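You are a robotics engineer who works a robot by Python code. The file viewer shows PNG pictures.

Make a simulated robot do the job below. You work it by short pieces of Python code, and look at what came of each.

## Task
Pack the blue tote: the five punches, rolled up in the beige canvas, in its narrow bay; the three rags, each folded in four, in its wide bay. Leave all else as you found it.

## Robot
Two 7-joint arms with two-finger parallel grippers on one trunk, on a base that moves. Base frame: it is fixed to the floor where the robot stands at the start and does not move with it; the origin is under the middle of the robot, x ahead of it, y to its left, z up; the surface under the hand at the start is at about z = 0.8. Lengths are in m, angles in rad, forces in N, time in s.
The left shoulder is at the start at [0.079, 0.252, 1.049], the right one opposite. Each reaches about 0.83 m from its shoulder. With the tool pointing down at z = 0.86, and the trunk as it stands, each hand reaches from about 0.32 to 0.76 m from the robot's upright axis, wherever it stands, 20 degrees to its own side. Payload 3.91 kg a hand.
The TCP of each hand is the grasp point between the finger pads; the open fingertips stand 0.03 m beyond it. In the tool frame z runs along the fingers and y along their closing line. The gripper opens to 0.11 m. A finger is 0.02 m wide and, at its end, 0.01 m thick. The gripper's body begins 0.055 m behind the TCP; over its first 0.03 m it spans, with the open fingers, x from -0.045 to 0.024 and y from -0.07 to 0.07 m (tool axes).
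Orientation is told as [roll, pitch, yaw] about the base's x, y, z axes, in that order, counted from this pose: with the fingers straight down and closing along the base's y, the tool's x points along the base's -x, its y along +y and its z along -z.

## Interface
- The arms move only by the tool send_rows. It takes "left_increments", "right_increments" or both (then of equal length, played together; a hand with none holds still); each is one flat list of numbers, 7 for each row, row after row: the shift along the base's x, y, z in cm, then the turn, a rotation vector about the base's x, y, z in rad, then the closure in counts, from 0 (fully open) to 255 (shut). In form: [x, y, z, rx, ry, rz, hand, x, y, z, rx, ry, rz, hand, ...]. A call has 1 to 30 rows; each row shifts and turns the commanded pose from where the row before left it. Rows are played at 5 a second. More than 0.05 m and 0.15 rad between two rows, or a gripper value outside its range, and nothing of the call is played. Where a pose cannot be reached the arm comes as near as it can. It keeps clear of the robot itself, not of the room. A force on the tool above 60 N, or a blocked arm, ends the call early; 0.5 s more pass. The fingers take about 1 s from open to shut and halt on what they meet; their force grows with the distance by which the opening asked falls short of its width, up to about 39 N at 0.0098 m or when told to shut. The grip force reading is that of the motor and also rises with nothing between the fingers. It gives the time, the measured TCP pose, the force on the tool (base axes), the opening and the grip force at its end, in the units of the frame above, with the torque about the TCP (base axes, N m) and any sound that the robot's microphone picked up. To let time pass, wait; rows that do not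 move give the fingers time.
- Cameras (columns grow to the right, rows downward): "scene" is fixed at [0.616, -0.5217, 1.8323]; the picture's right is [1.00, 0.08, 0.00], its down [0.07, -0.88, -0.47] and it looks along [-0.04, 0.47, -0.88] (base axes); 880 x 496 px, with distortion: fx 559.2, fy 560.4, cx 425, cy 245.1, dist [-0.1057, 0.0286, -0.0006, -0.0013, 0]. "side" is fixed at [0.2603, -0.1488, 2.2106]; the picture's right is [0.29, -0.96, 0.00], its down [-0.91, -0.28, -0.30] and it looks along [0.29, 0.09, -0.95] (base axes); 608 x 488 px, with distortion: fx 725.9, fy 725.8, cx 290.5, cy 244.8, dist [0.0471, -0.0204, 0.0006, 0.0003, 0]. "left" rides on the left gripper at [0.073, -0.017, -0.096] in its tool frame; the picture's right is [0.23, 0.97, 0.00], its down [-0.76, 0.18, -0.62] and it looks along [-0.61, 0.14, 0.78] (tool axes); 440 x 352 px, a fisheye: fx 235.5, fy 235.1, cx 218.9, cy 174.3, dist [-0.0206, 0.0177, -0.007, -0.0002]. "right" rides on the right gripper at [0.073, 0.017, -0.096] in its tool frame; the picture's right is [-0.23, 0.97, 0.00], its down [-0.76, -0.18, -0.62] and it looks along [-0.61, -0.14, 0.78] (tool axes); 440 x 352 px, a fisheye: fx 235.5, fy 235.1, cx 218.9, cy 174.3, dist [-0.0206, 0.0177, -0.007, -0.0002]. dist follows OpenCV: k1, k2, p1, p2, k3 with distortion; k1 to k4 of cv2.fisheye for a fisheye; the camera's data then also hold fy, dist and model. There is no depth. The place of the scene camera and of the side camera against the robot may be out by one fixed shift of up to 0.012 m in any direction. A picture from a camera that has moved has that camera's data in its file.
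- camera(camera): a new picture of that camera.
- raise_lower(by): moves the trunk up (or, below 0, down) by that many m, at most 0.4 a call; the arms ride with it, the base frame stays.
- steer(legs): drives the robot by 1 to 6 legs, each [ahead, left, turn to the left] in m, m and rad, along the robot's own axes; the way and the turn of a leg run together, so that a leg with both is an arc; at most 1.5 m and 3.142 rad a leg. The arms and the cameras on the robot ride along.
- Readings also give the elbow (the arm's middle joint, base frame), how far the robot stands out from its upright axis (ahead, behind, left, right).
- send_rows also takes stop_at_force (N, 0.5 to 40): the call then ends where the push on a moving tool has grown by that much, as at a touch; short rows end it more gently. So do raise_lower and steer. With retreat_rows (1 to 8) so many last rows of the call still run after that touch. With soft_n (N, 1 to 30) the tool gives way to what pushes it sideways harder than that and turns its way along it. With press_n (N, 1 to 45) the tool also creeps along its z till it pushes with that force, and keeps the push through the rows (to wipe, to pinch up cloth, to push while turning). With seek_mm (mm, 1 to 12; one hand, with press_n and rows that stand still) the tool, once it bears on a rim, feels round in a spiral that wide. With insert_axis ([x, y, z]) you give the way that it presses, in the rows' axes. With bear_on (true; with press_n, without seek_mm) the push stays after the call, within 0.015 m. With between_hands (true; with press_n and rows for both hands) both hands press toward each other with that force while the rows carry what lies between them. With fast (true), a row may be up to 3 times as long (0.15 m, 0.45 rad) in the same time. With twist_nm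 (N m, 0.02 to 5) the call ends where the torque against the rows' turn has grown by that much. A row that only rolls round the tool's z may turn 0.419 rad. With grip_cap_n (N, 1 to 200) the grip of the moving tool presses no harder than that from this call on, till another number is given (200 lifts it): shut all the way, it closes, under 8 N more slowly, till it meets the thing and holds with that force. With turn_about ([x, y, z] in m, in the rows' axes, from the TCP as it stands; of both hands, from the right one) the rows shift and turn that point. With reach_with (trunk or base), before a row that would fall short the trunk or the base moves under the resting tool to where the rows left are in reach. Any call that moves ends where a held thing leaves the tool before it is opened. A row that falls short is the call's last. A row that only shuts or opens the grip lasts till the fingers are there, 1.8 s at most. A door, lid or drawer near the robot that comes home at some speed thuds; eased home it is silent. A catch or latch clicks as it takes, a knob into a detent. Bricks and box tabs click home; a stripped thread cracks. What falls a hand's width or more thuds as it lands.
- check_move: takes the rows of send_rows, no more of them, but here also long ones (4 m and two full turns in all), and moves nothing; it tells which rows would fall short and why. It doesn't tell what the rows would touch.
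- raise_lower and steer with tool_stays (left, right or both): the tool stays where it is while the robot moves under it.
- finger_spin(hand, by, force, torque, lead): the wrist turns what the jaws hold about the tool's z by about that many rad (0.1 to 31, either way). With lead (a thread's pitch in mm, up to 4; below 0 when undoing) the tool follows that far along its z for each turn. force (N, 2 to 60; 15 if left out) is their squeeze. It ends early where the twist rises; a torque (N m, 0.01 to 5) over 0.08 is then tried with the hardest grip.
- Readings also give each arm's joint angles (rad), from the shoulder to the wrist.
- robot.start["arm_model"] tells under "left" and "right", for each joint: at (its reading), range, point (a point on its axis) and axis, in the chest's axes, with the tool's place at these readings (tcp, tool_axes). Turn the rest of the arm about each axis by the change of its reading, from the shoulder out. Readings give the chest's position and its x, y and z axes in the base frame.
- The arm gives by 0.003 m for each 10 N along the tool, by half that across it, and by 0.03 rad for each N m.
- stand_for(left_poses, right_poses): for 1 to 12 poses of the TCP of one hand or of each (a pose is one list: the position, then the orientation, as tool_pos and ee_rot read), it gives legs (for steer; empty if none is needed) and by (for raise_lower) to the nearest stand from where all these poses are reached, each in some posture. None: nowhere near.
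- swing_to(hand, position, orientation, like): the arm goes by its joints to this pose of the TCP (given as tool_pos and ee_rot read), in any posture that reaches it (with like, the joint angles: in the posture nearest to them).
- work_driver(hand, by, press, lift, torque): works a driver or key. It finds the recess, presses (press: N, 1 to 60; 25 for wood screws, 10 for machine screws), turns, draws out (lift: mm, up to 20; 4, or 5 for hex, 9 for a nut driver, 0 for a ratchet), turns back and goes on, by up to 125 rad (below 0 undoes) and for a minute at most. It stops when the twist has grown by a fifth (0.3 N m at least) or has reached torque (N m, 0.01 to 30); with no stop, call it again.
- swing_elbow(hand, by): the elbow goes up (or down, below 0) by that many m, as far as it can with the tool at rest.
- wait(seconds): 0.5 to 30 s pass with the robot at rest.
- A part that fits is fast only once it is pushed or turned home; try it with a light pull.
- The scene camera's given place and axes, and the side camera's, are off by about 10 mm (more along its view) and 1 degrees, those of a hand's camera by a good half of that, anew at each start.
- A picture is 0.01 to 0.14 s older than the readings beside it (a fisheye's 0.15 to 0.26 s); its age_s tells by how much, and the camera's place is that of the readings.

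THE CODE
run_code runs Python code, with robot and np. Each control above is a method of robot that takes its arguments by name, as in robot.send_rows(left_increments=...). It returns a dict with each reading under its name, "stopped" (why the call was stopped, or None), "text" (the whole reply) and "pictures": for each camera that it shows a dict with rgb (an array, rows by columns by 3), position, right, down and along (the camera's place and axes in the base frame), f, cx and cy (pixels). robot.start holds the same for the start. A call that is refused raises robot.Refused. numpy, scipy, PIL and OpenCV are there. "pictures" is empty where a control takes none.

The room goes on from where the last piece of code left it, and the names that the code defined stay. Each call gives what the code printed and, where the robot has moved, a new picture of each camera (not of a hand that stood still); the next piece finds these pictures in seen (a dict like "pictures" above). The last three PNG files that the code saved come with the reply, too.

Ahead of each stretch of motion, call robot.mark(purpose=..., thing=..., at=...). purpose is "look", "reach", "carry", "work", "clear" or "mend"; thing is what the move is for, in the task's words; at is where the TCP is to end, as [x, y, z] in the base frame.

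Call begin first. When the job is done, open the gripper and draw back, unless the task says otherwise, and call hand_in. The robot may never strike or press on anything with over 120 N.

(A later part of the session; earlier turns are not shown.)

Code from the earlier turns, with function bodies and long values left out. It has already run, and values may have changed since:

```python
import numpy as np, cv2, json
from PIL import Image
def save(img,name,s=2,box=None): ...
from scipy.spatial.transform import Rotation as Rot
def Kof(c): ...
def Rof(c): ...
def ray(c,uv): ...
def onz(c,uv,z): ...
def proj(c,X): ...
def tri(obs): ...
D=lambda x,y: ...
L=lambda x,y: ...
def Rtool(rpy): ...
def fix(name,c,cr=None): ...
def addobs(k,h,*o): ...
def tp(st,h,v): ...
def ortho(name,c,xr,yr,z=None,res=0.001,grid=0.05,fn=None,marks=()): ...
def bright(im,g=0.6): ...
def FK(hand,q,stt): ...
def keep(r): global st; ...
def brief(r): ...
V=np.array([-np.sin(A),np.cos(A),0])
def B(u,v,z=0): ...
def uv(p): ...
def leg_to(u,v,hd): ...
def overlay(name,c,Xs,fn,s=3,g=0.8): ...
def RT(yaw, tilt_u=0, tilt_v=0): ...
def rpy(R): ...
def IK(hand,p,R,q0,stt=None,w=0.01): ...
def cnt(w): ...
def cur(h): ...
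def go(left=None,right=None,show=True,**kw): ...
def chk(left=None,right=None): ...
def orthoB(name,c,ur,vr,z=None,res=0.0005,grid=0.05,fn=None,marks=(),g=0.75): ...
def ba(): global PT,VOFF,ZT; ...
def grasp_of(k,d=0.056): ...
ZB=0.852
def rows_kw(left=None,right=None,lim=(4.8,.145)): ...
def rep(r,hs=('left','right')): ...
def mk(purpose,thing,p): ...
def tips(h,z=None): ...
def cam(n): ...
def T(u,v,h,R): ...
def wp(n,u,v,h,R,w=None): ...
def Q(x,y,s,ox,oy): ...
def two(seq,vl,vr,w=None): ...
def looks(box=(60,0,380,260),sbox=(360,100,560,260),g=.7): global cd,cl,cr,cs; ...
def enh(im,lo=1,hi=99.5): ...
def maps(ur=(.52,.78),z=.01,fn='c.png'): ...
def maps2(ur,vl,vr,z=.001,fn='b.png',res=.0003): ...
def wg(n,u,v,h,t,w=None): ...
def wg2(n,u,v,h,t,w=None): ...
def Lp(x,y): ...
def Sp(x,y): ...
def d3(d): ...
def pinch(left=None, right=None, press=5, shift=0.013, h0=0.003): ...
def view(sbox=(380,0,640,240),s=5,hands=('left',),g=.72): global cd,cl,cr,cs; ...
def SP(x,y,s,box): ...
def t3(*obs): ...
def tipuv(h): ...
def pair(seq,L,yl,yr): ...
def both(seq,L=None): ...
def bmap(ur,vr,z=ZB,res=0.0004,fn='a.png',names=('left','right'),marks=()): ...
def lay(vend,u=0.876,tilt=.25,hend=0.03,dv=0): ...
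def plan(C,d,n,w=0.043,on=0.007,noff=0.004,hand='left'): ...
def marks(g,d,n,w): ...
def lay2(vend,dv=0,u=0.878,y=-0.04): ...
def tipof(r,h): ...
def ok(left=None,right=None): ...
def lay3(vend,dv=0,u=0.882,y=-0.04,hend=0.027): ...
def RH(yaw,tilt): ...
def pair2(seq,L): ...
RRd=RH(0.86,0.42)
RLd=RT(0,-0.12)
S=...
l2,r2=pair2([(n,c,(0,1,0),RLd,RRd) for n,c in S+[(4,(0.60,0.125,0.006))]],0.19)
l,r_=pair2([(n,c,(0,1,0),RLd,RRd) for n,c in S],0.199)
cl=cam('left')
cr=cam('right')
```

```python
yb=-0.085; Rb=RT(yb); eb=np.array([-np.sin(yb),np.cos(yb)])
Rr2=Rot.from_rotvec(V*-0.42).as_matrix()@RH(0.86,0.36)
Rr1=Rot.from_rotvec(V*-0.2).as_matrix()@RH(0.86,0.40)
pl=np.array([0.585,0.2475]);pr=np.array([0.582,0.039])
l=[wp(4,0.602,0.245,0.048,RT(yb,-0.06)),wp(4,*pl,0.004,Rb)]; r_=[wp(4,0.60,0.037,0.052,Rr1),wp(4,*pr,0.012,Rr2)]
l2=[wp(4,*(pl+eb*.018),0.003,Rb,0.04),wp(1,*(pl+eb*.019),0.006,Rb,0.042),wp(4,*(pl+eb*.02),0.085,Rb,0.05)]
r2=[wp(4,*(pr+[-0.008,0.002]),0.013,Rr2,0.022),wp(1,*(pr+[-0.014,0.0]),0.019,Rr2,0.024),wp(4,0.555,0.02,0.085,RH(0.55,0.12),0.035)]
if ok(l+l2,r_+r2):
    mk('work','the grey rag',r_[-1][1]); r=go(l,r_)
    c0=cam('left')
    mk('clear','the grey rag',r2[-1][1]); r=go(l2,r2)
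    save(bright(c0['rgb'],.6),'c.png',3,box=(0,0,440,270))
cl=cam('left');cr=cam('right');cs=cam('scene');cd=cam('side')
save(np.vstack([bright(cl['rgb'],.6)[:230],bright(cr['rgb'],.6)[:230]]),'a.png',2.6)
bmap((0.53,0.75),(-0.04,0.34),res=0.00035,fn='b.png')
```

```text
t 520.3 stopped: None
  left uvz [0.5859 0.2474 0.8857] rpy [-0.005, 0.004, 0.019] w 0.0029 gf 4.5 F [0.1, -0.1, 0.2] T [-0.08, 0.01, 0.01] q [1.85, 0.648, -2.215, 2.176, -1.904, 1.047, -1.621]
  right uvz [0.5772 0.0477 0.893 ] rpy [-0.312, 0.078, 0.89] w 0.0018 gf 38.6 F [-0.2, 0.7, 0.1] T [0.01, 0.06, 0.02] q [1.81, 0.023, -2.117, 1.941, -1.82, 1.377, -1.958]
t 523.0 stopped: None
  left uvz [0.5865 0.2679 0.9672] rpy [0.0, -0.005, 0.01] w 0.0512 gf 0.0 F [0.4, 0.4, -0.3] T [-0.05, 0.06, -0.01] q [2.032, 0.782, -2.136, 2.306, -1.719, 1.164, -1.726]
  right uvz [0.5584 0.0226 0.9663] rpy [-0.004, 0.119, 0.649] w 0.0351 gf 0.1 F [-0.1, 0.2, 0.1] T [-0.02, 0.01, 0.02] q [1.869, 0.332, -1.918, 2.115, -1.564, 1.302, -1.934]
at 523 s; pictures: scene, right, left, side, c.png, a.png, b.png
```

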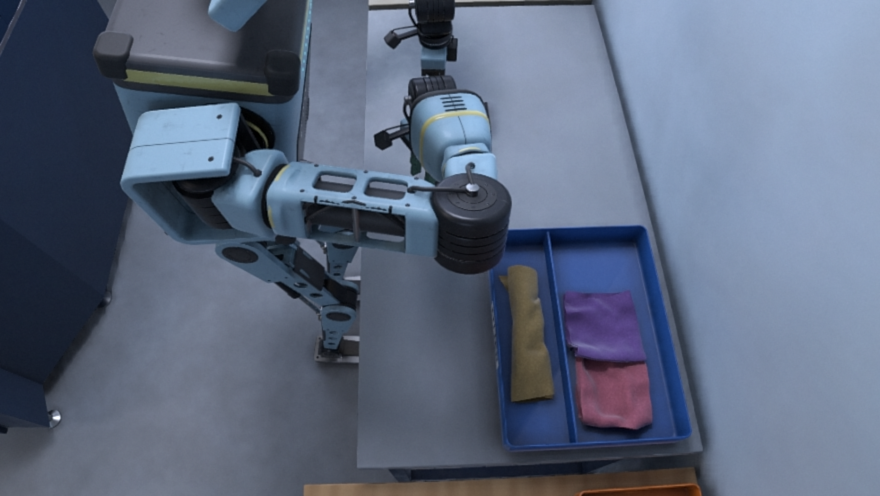

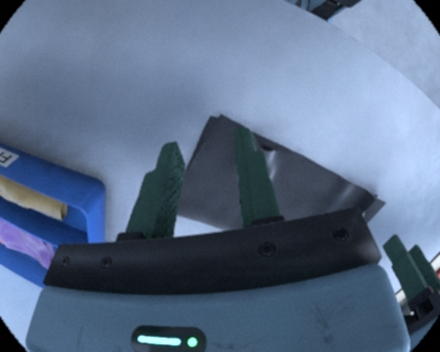

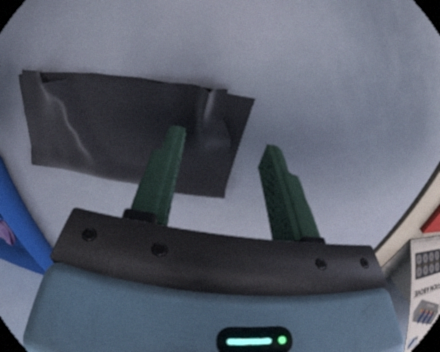

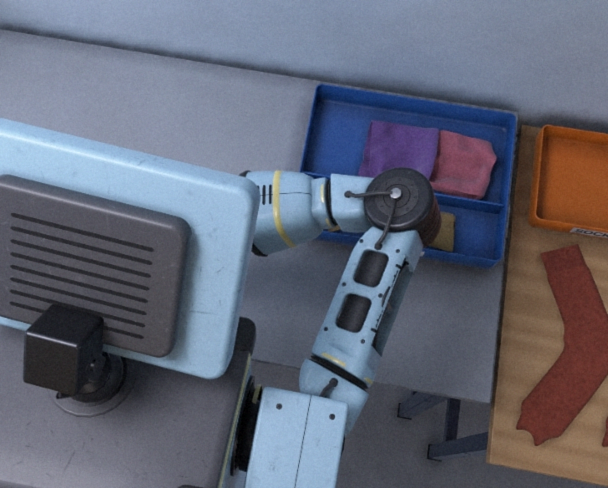

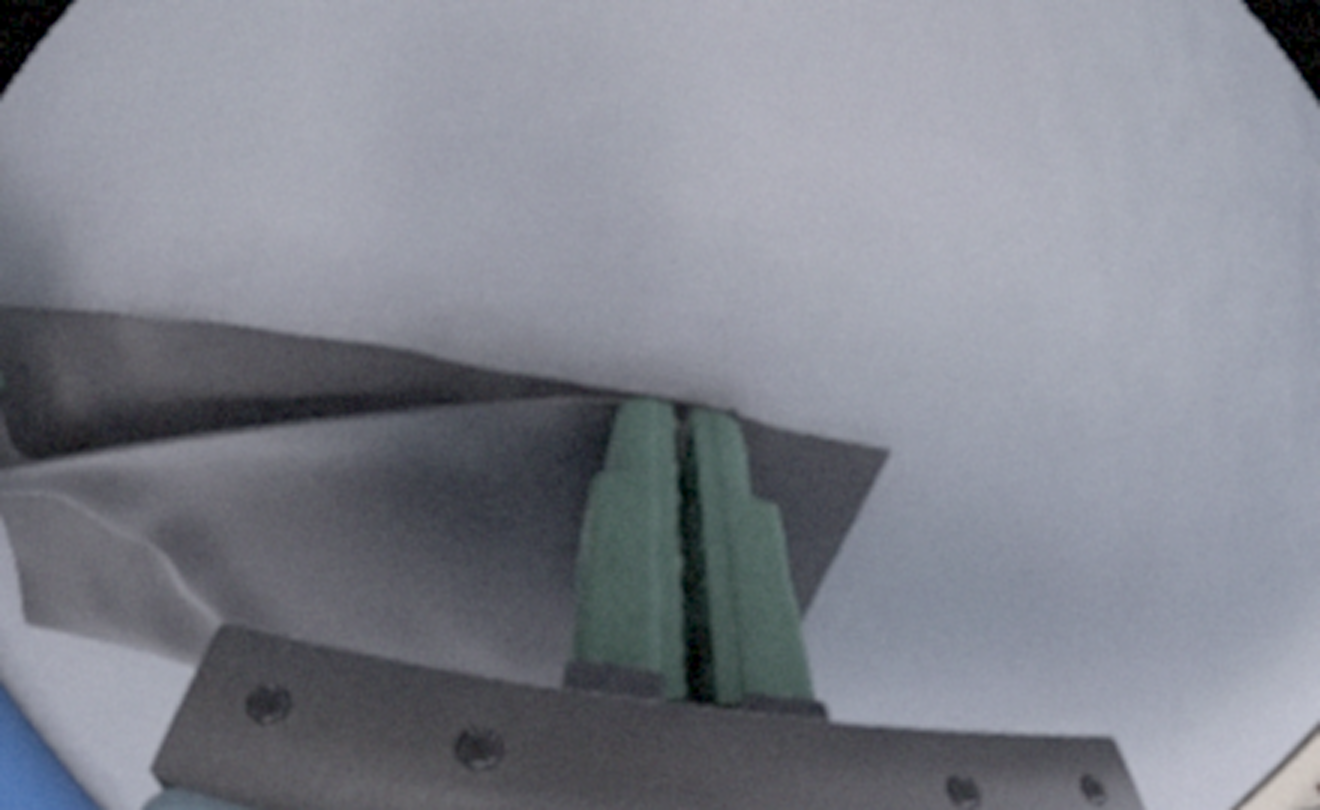

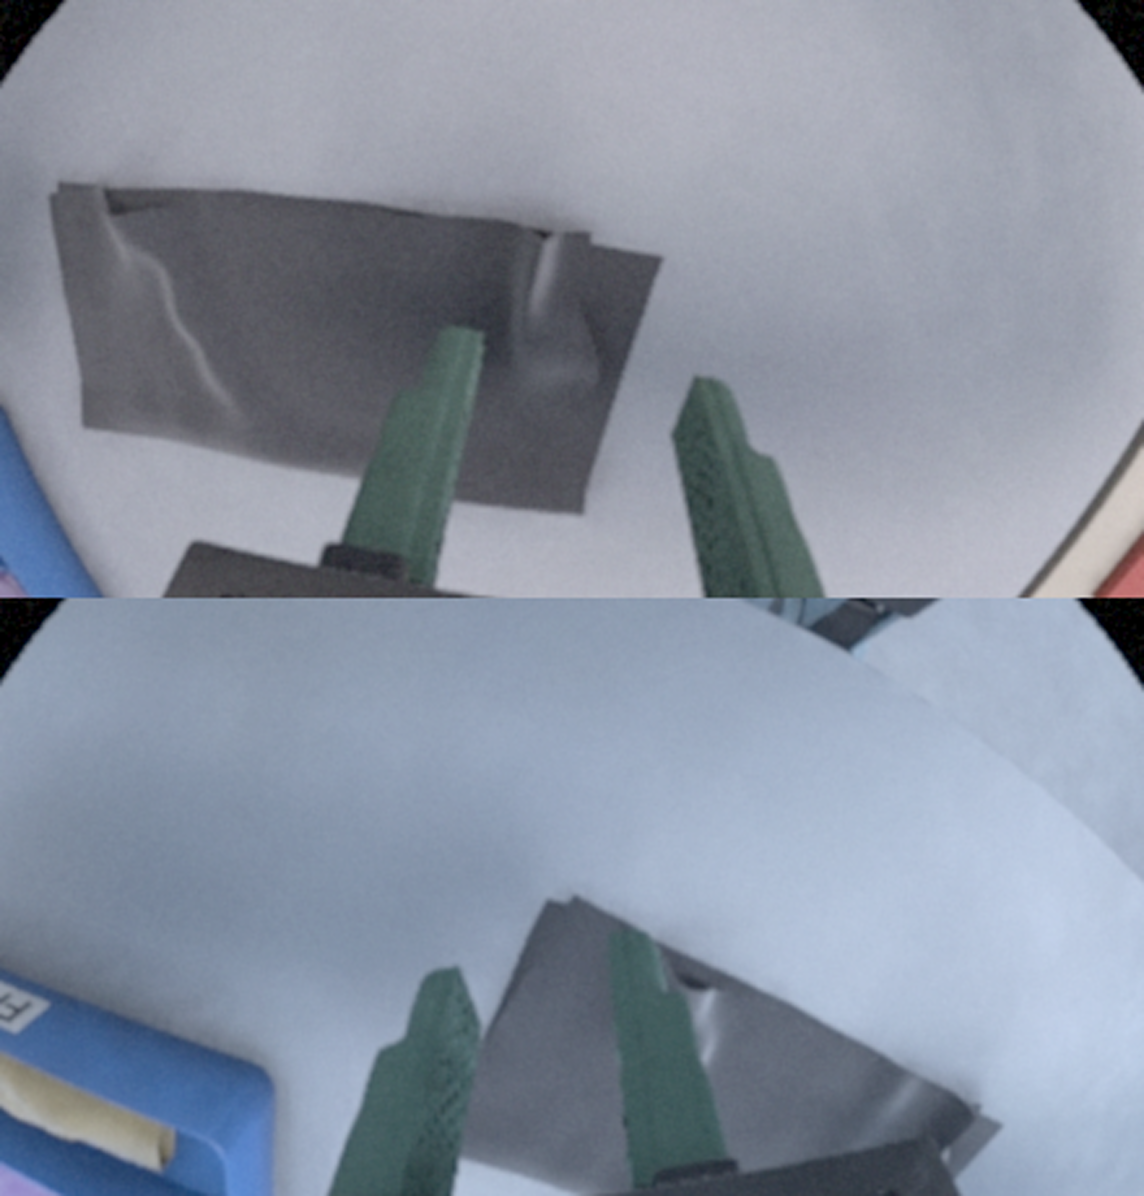

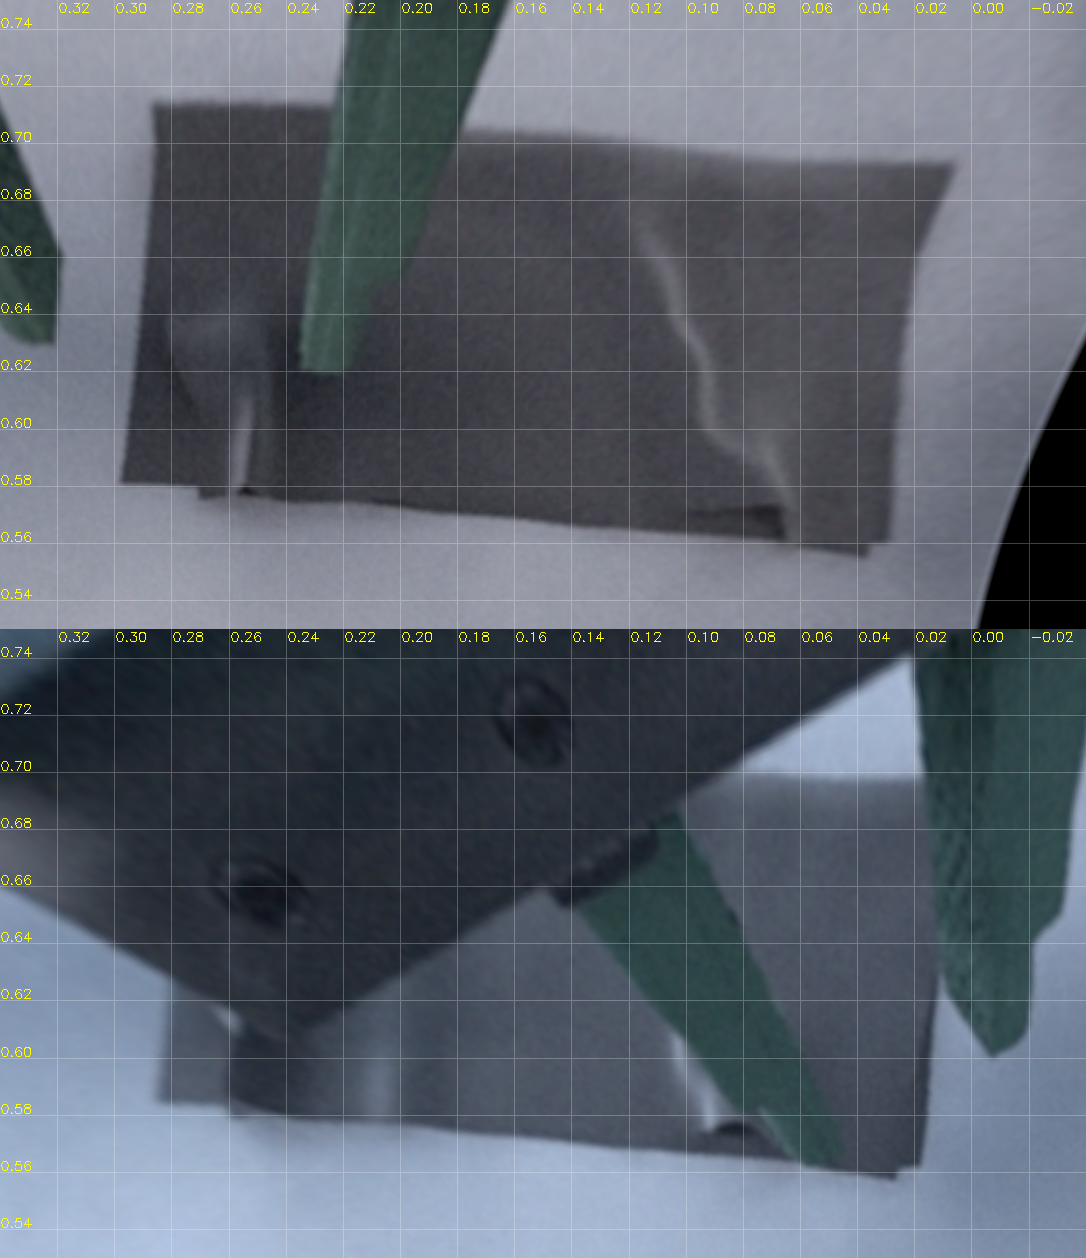

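```python
Rc=RT(-0.085); gc=np.array([0.639,0.146]); W=0.104
l=[wp(9,0.60,0.42,0.16,RT(0.0),0.06)]; r_=[wp(3,0.58,0.06,0.08,RH(0.3,0.05),0.07),wp(4,*gc,0.035,Rc,W),wp(2,*gc,0.004,Rc)]
if ok(l,r_):
    mk('reach','the grey rag',T(*gc,0.004,Rc))
    r=go(l,r_,show=False)
    r=go(right=[(3,None,None,None)],press_n=7)
    mk('work','the grey rag',T(*gc,0.002,Rc))
    r=go(right=[(5,None,None,0.0),(1,None,None,None)],press_n=7)
c1=cam('right')
Image.fromarray(np.vstack([cv2.resize(bright(c1['rgb'],.55)[:240],None,fx=3,fy=3,interpolation=cv2.INTER_CUBIC)])).save('a.png')
orthoB('right',c1,(0.55,0.73),(0.0,0.30),z=ZB,res=0.00025,grid=0.02,fn='b.png',g=.55);
```

```text
t 526.1 stopped: None
  right uvz [0.639  0.1452 0.8838] rpy [0.0, 0.0, 0.017] w 0.1045 gf 0.0 F [-0.7, -1.1, 7.7] T [-0.02, -0.05, 0.02] q [1.677, -0.023, -1.95, 1.525, -1.676, 1.192, -1.468]
t 529.7 stopped: None
  right uvz [0.6391 0.1461 0.8843] rpy [-0.002, -0.002, 0.019] w 0.0094 gf 39.2 F [-0.5, -0.1, 7.5] T [0.12, 0.04, 0.02] q [1.677, -0.024, -1.948, 1.524, -1.676, 1.194, -1.47]
at 530 s; pictures: scene, right, left, side, a.png, b.png
```

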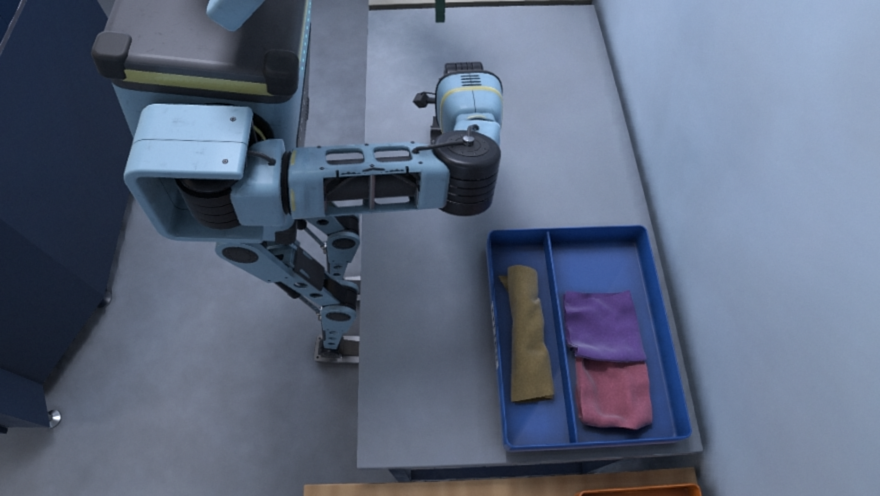

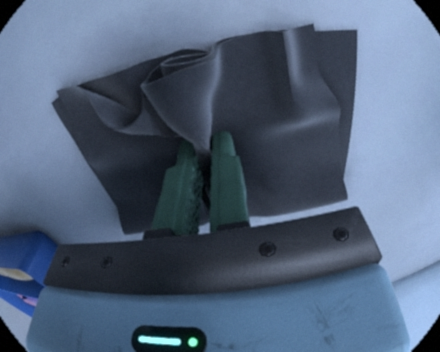

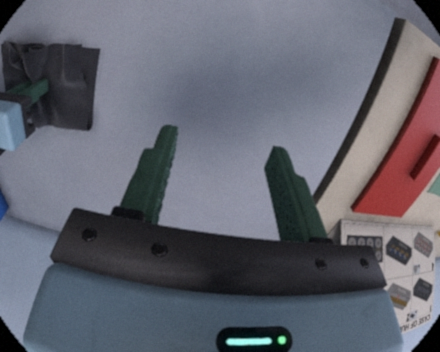

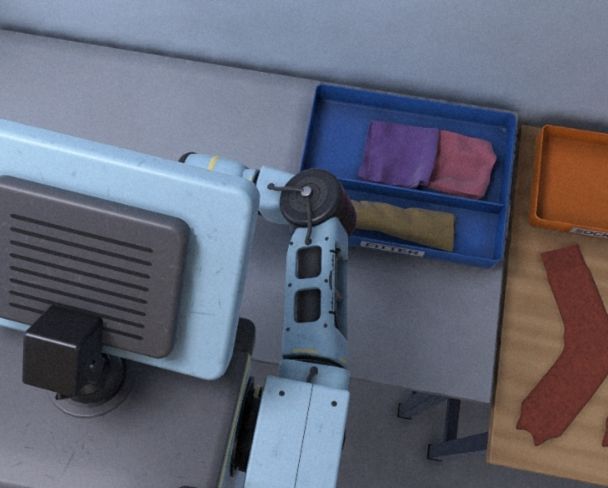

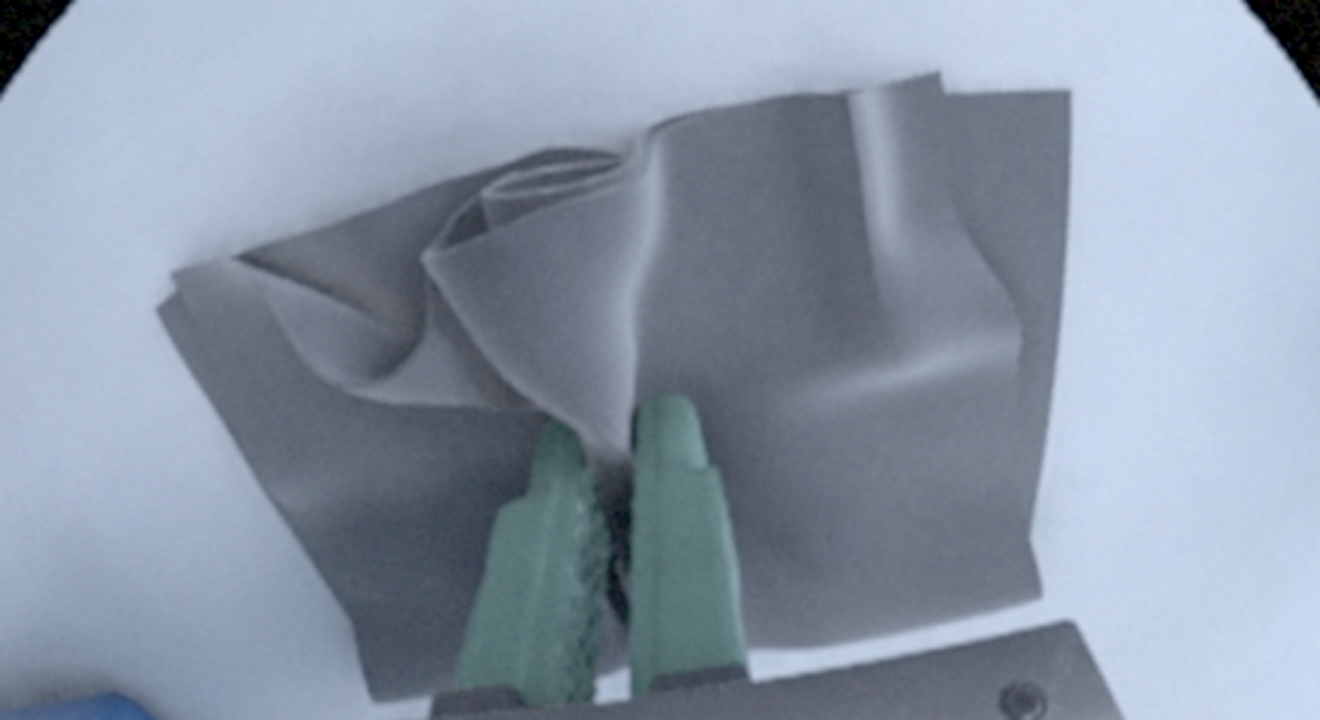

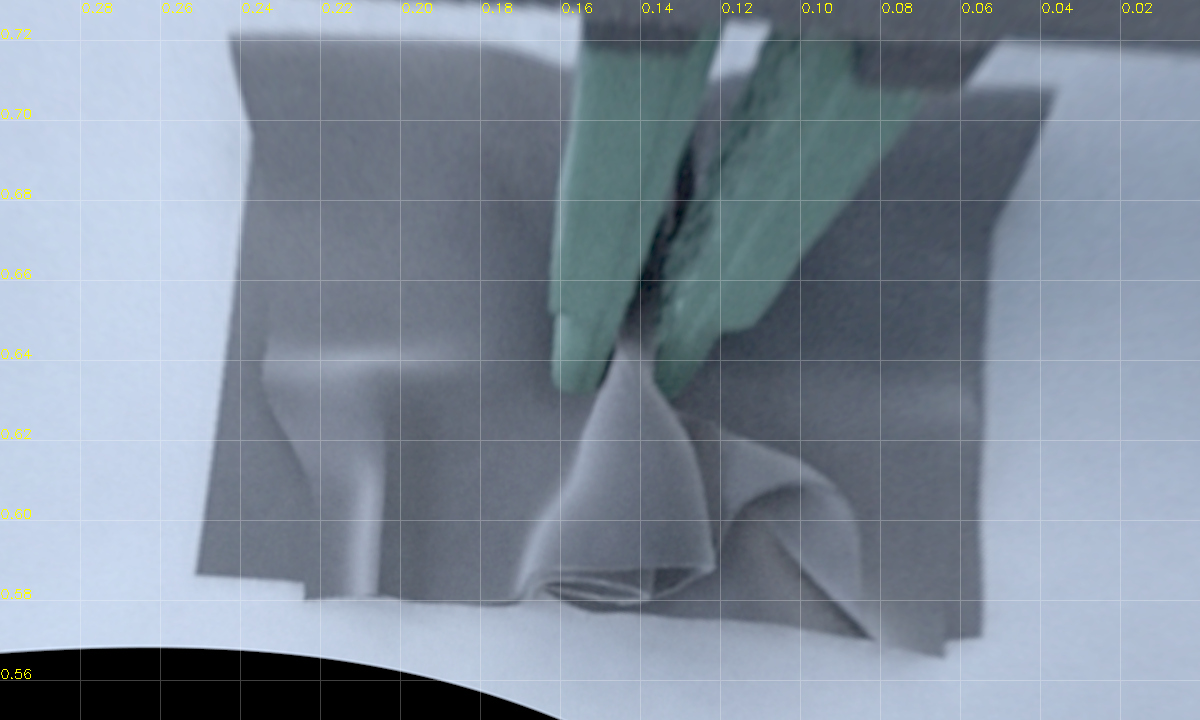

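```python
lift=[wp(3,*gc,0.06,Rc),wp(4,0.645,0.143,0.135,Rc),wp(6,0.85,0.02,0.178,RT(-0.04))]
def lay4(vend,u=0.882,y=-0.04,hend=0.036):
    return [wp(3,u,-0.115,0.178,RT(y,0)),wp(2,u,-0.112,0.115,RT(y,.06)),wp(2,u,-0.145,0.075,RT(y,.18)),wp(4,u,vend,hend,RT(y,.28))]
if ok(right=lift+lay4(-0.212)):
    mk('work','the grey rag',lift[1][1]); r=go(right=lift)
cl=cam('left');cr=cam('right');cs=cam('scene');cd=cam('side')
save(bright(cr['rgb'],.6),'a.png',4,box=(70,0,370,220))
save(bright(cs['rgb'],.55),'b.png',7,box=(510,80,660,230))
save(bright(cd['rgb'],.55),'c.png',8,box=(170,60,330,200))
c=fix('scene',cs)
for px in [(564,294),(631,291),(645,361),(575,355)]: print(uv(onz(c,np.array(px,float),0.858)).round(3))
```

```text
t 533.3 stopped: None
  right uvz [0.8496 0.0181 1.057 ] rpy [0.003, -0.004, 0.056] w 0.0091 gf 38.0 F [-0.3, 0.2, 0.6] T [-0.03, -0.01, 0.02] q [1.871, 0.131, -1.709, 0.967, -1.433, 1.504, -2.269]
[ 0.82  -0.194  0.858]
[ 0.952 -0.192  0.858]
[ 0.954 -0.33   0.858]
[ 0.825 -0.314  0.858]
at 534 s; pictures: scene, right, side, a.png, b.png, c.png
```

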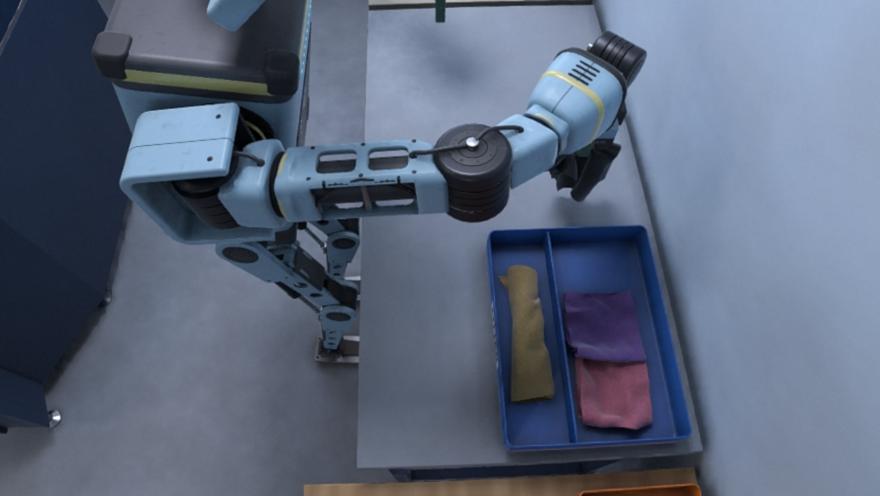

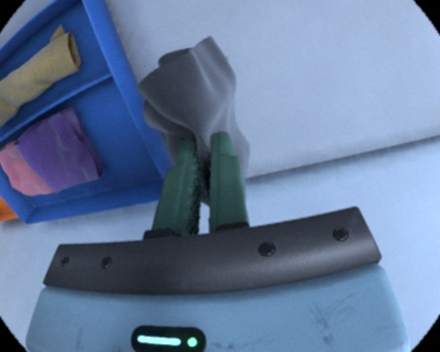

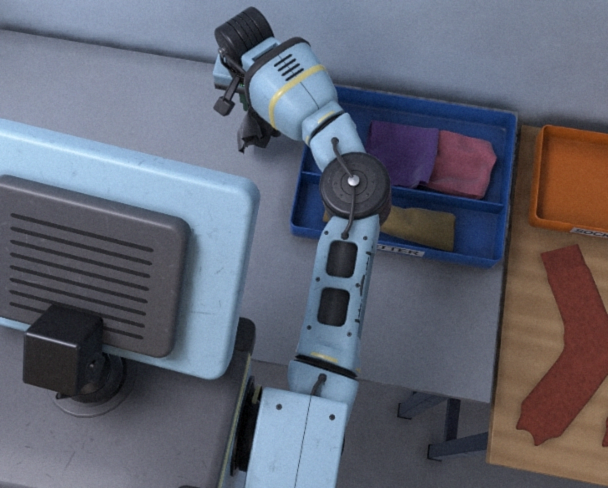

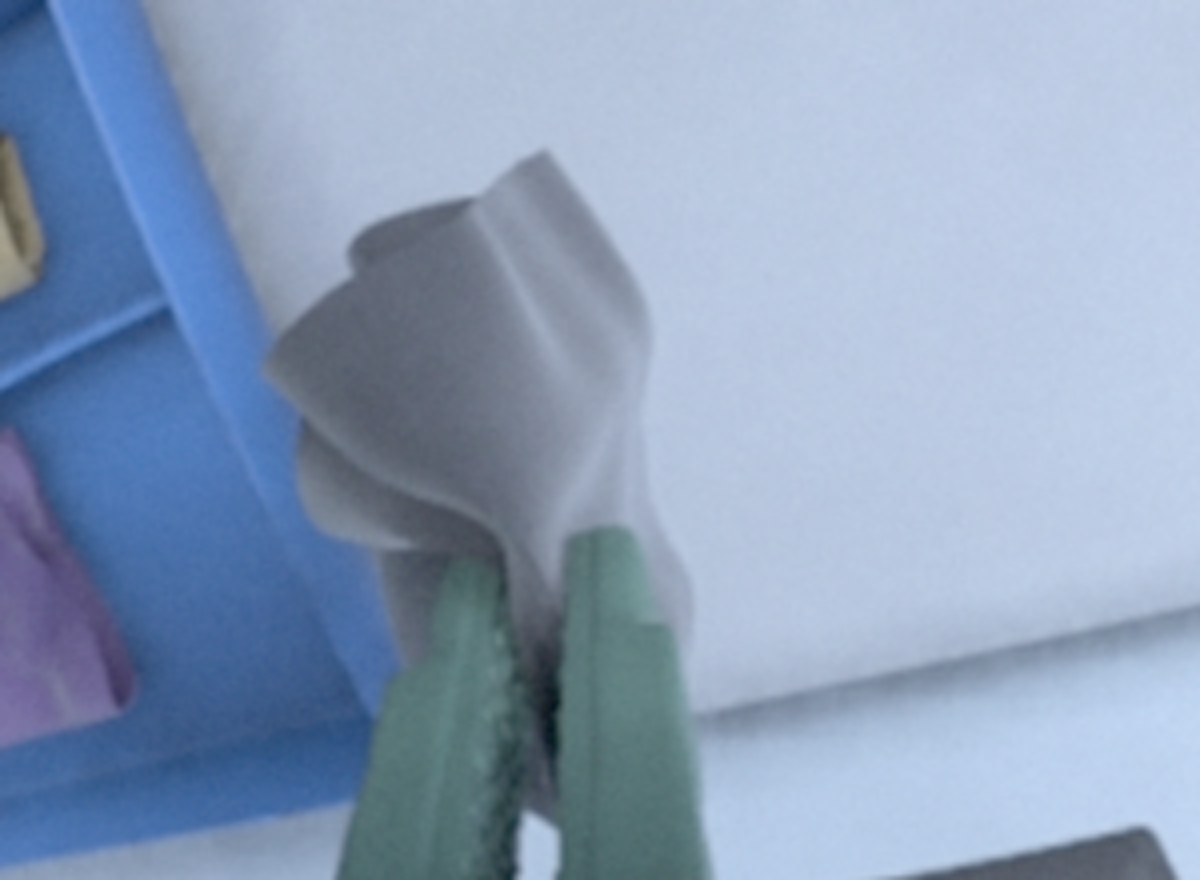

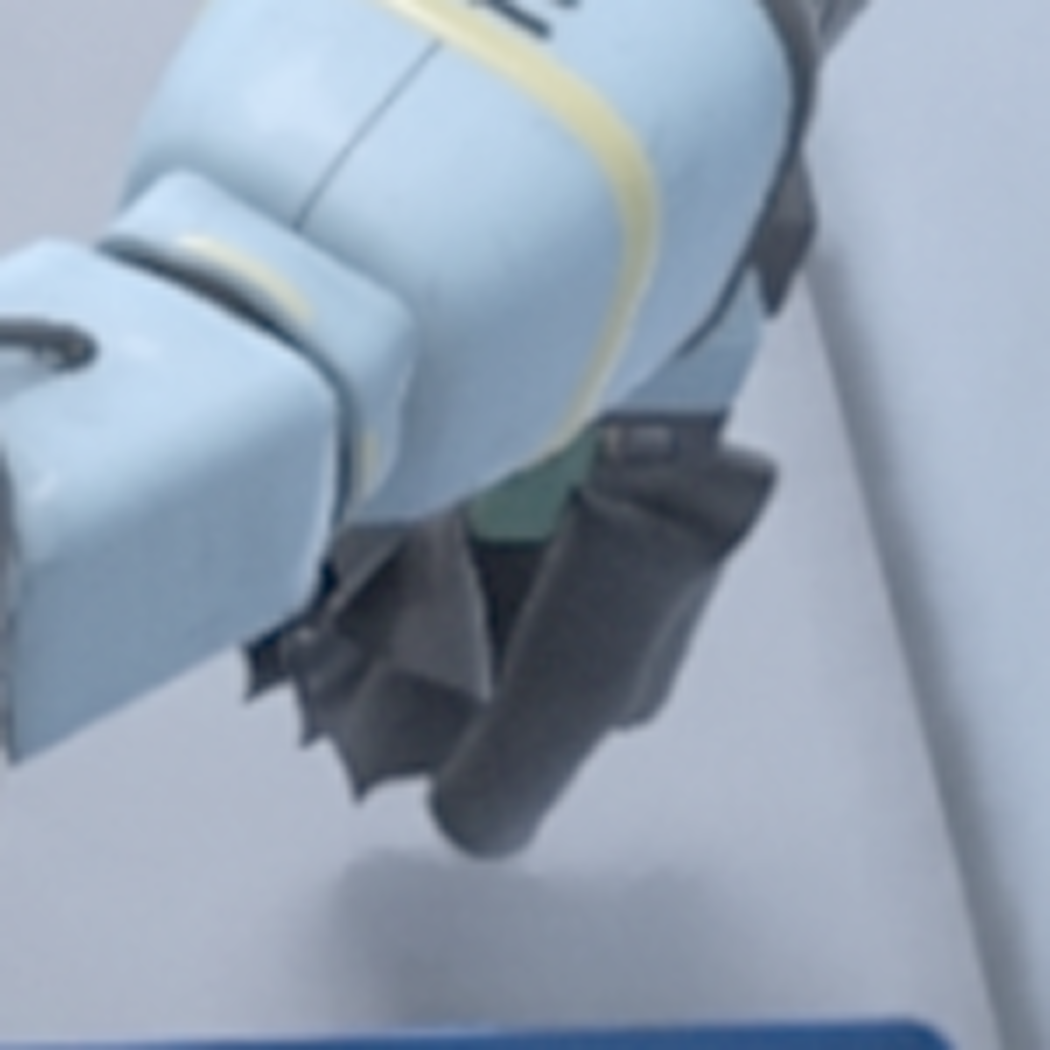

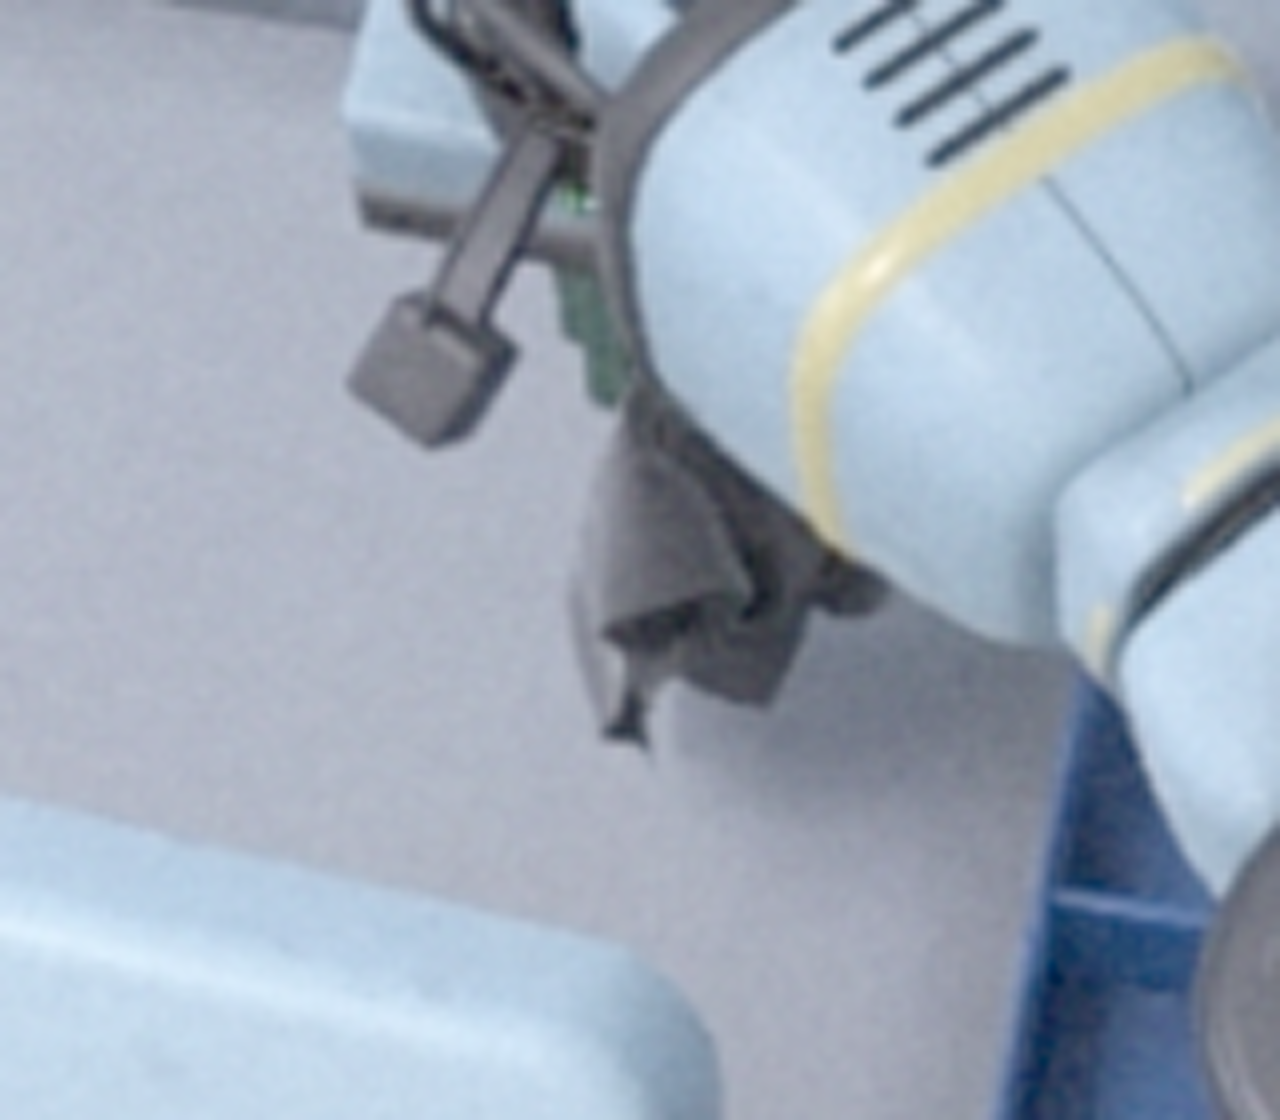

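```python
p4=[wp(3,0.882,-0.118,0.178,RT(-0.04,0)),wp(2,0.882,-0.112,0.118,RT(-0.04,.06)),wp(3,0.882,-0.15,0.075,RT(-0.04,.2)),wp(4,0.882,-0.215,0.034,RT(-0.04,.35))]
if ok(right=p4):
    mk('carry','the grey rag',p4[-1][1]); r=go(right=p4)
cl=cam('left');cr=cam('right');cs=cam('scene');cd=cam('side')
save(bright(cr['rgb'],.6),'a.png',3.5,box=(40,0,420,250))
save(bright(cd['rgb'],.55),'c.png',8,box=(290,80,450,210))
save(bright(cs['rgb'],.55),'b.png',7,box=(520,210,690,340))
```

```text
t 539.6 stopped: None
  right uvz [ 0.8821 -0.224   0.9137] rpy [0.347, 0.019, 0.063] w 0.0091 gf 37.4 F [0.5, -0.2, 0.1] T [0.04, 0.08, 0.05] q [1.499, 0.501, -1.408, 0.668, -1.391, 1.342, -3.011]
at 540 s; pictures: scene, right, side, a.png, c.png, b.png
```

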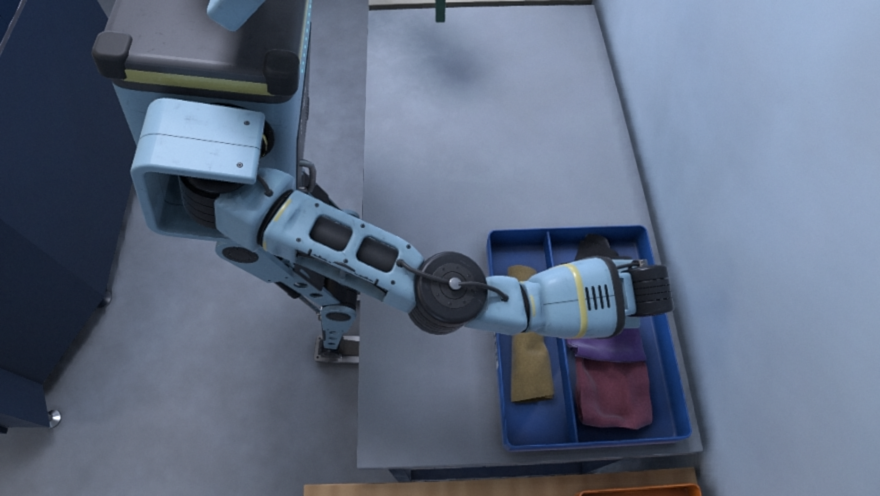

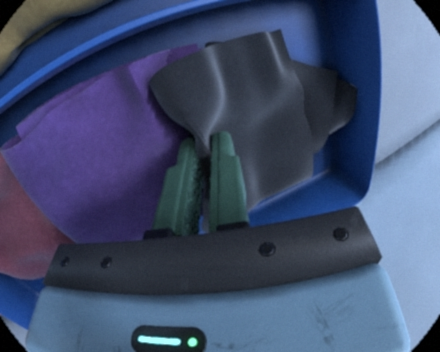

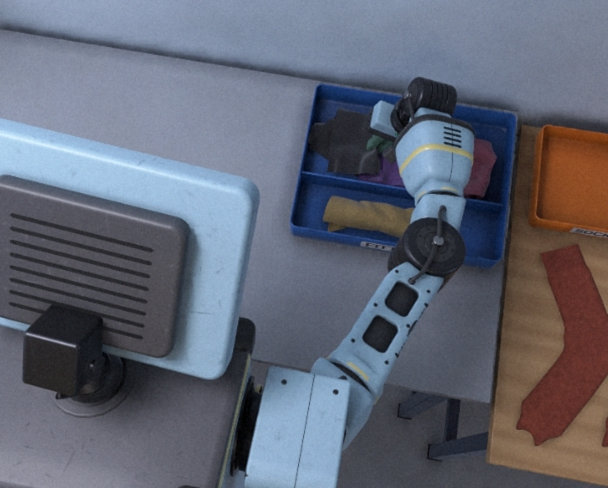

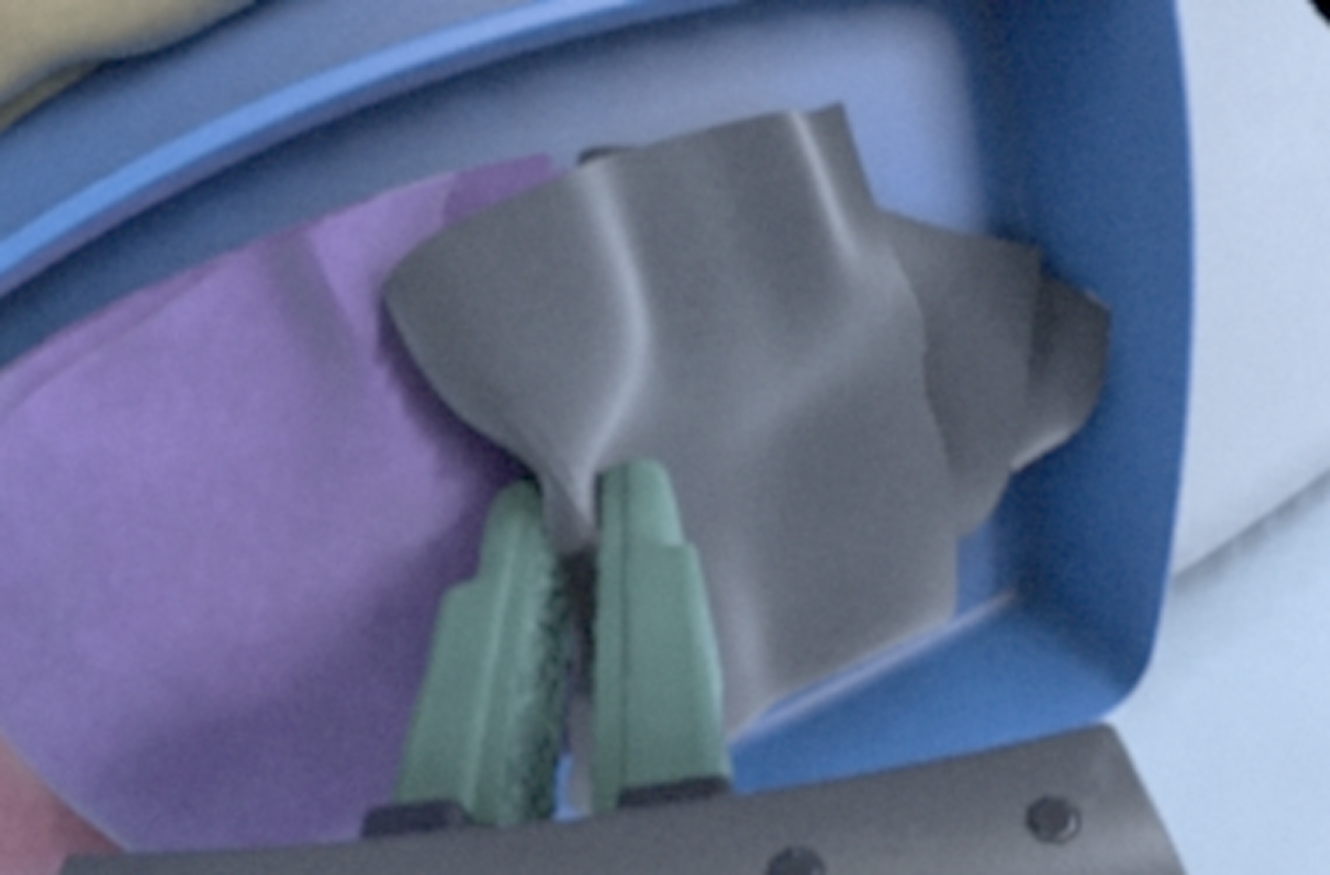

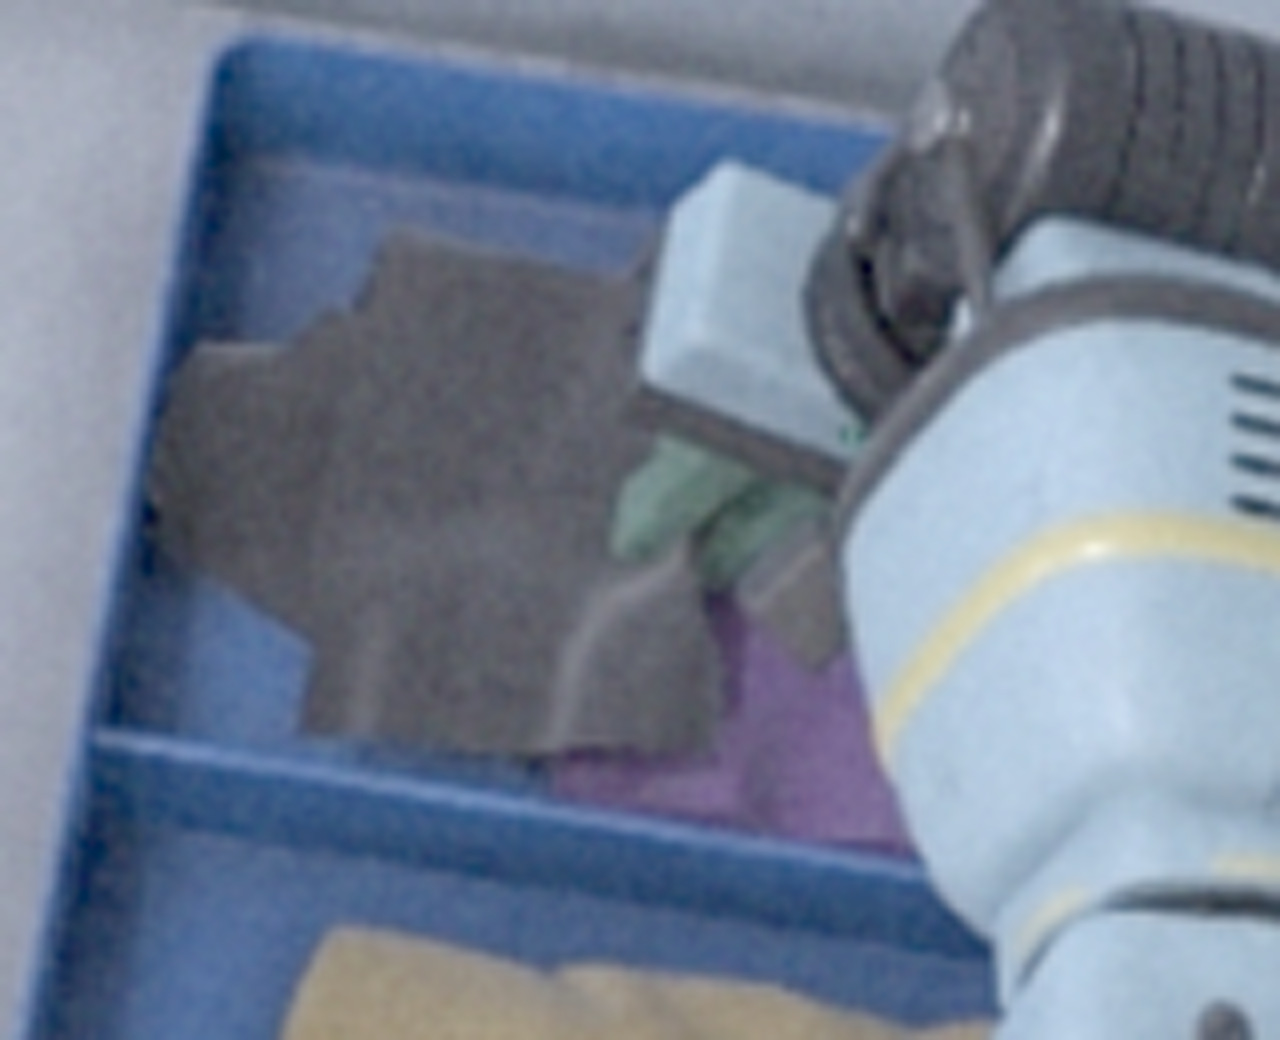

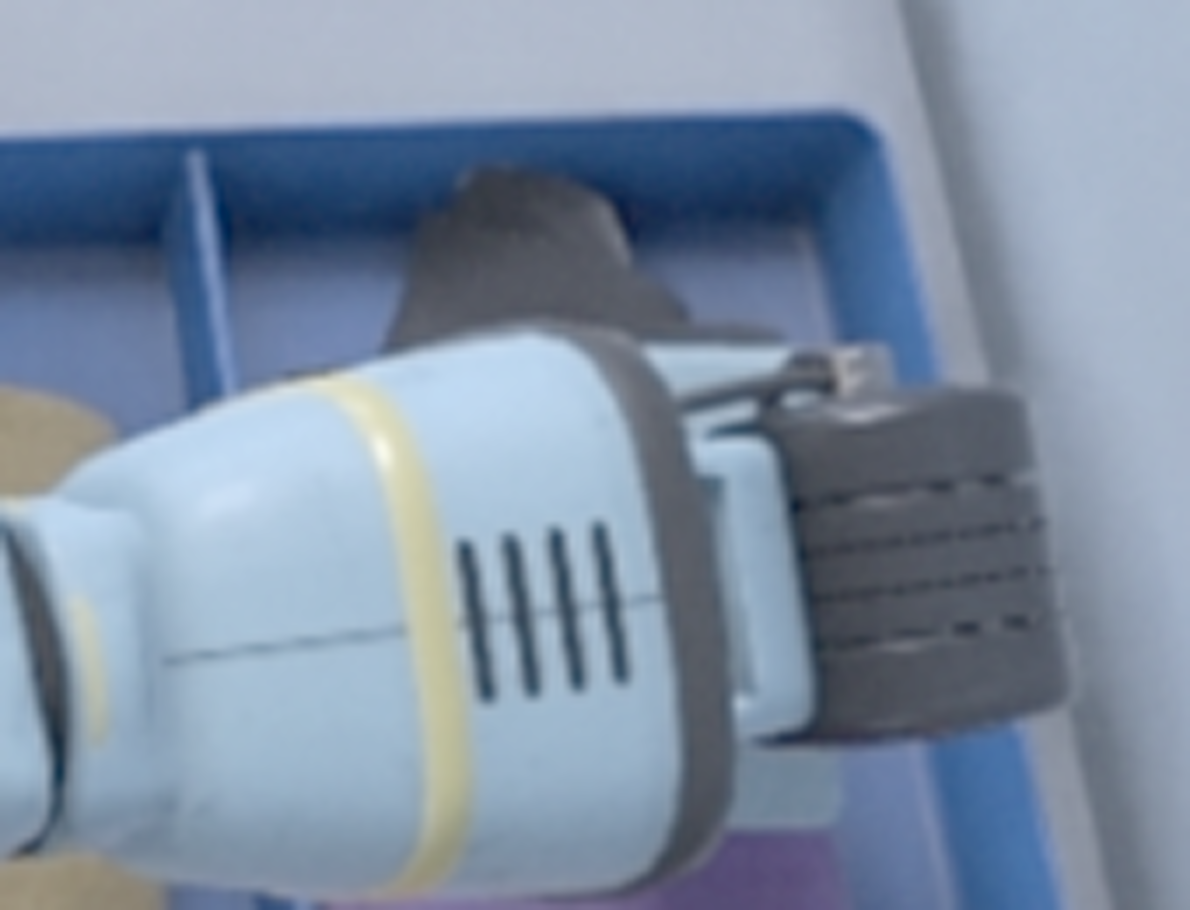

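```python
Rz=RT(-0.04)
pth=[wp(3,0.88,-0.19,0.11,RT(-0.04,0.2)),wp(4,0.86,-0.14,0.26,Rz),wp(8,0.72,0.17,0.24,Rz),wp(2,0.70,0.195,0.17,Rz),wp(3,0.70,0.14,0.095,RT(-0.04,0.15)),wp(4,0.70,0.05,0.025,RT(-0.04,0.3))]
l=[wp(17,0.60,0.42,0.16,RT(0.0),0.06),wp(7,0.61,0.30,0.12,RT(0.0),0.043)]
if ok(l,pth):
    mk('mend','the grey rag',pth[-1][1]); r=go(l,pth)
cl=cam('left');cr=cam('right');cs=cam('scene');cd=cam('side')
save(np.vstack([bright(cl['rgb'],.6)[:230],bright(cr['rgb'],.6)[:230]]),'a.png',2.6)
bmap((0.58,0.82),(-0.02,0.30),res=0.00035,fn='b.png')
```

```text
t 545.5 stopped: None
  left uvz [0.6094 0.2997 1.0015] rpy [0.002, -0.002, 0.104] w 0.0421 gf 0.1 F [0.1, 0.2, -0.3] T [-0.02, 0.02, 0.0] q [2.103, 0.895, -2.091, 2.264, -1.602, 1.239, -1.815]
  right uvz [0.6994 0.041  0.9058] rpy [0.302, 0.009, 0.063] w 0.0091 gf 37.4 F [-0.2, 0.2, 0.4] T [-0.03, -0.01, 0.01] q [1.503, 0.463, -1.648, 1.707, -1.768, 1.117, -1.85]
at 546 s; pictures: scene, right, left, side, a.png, b.png
```

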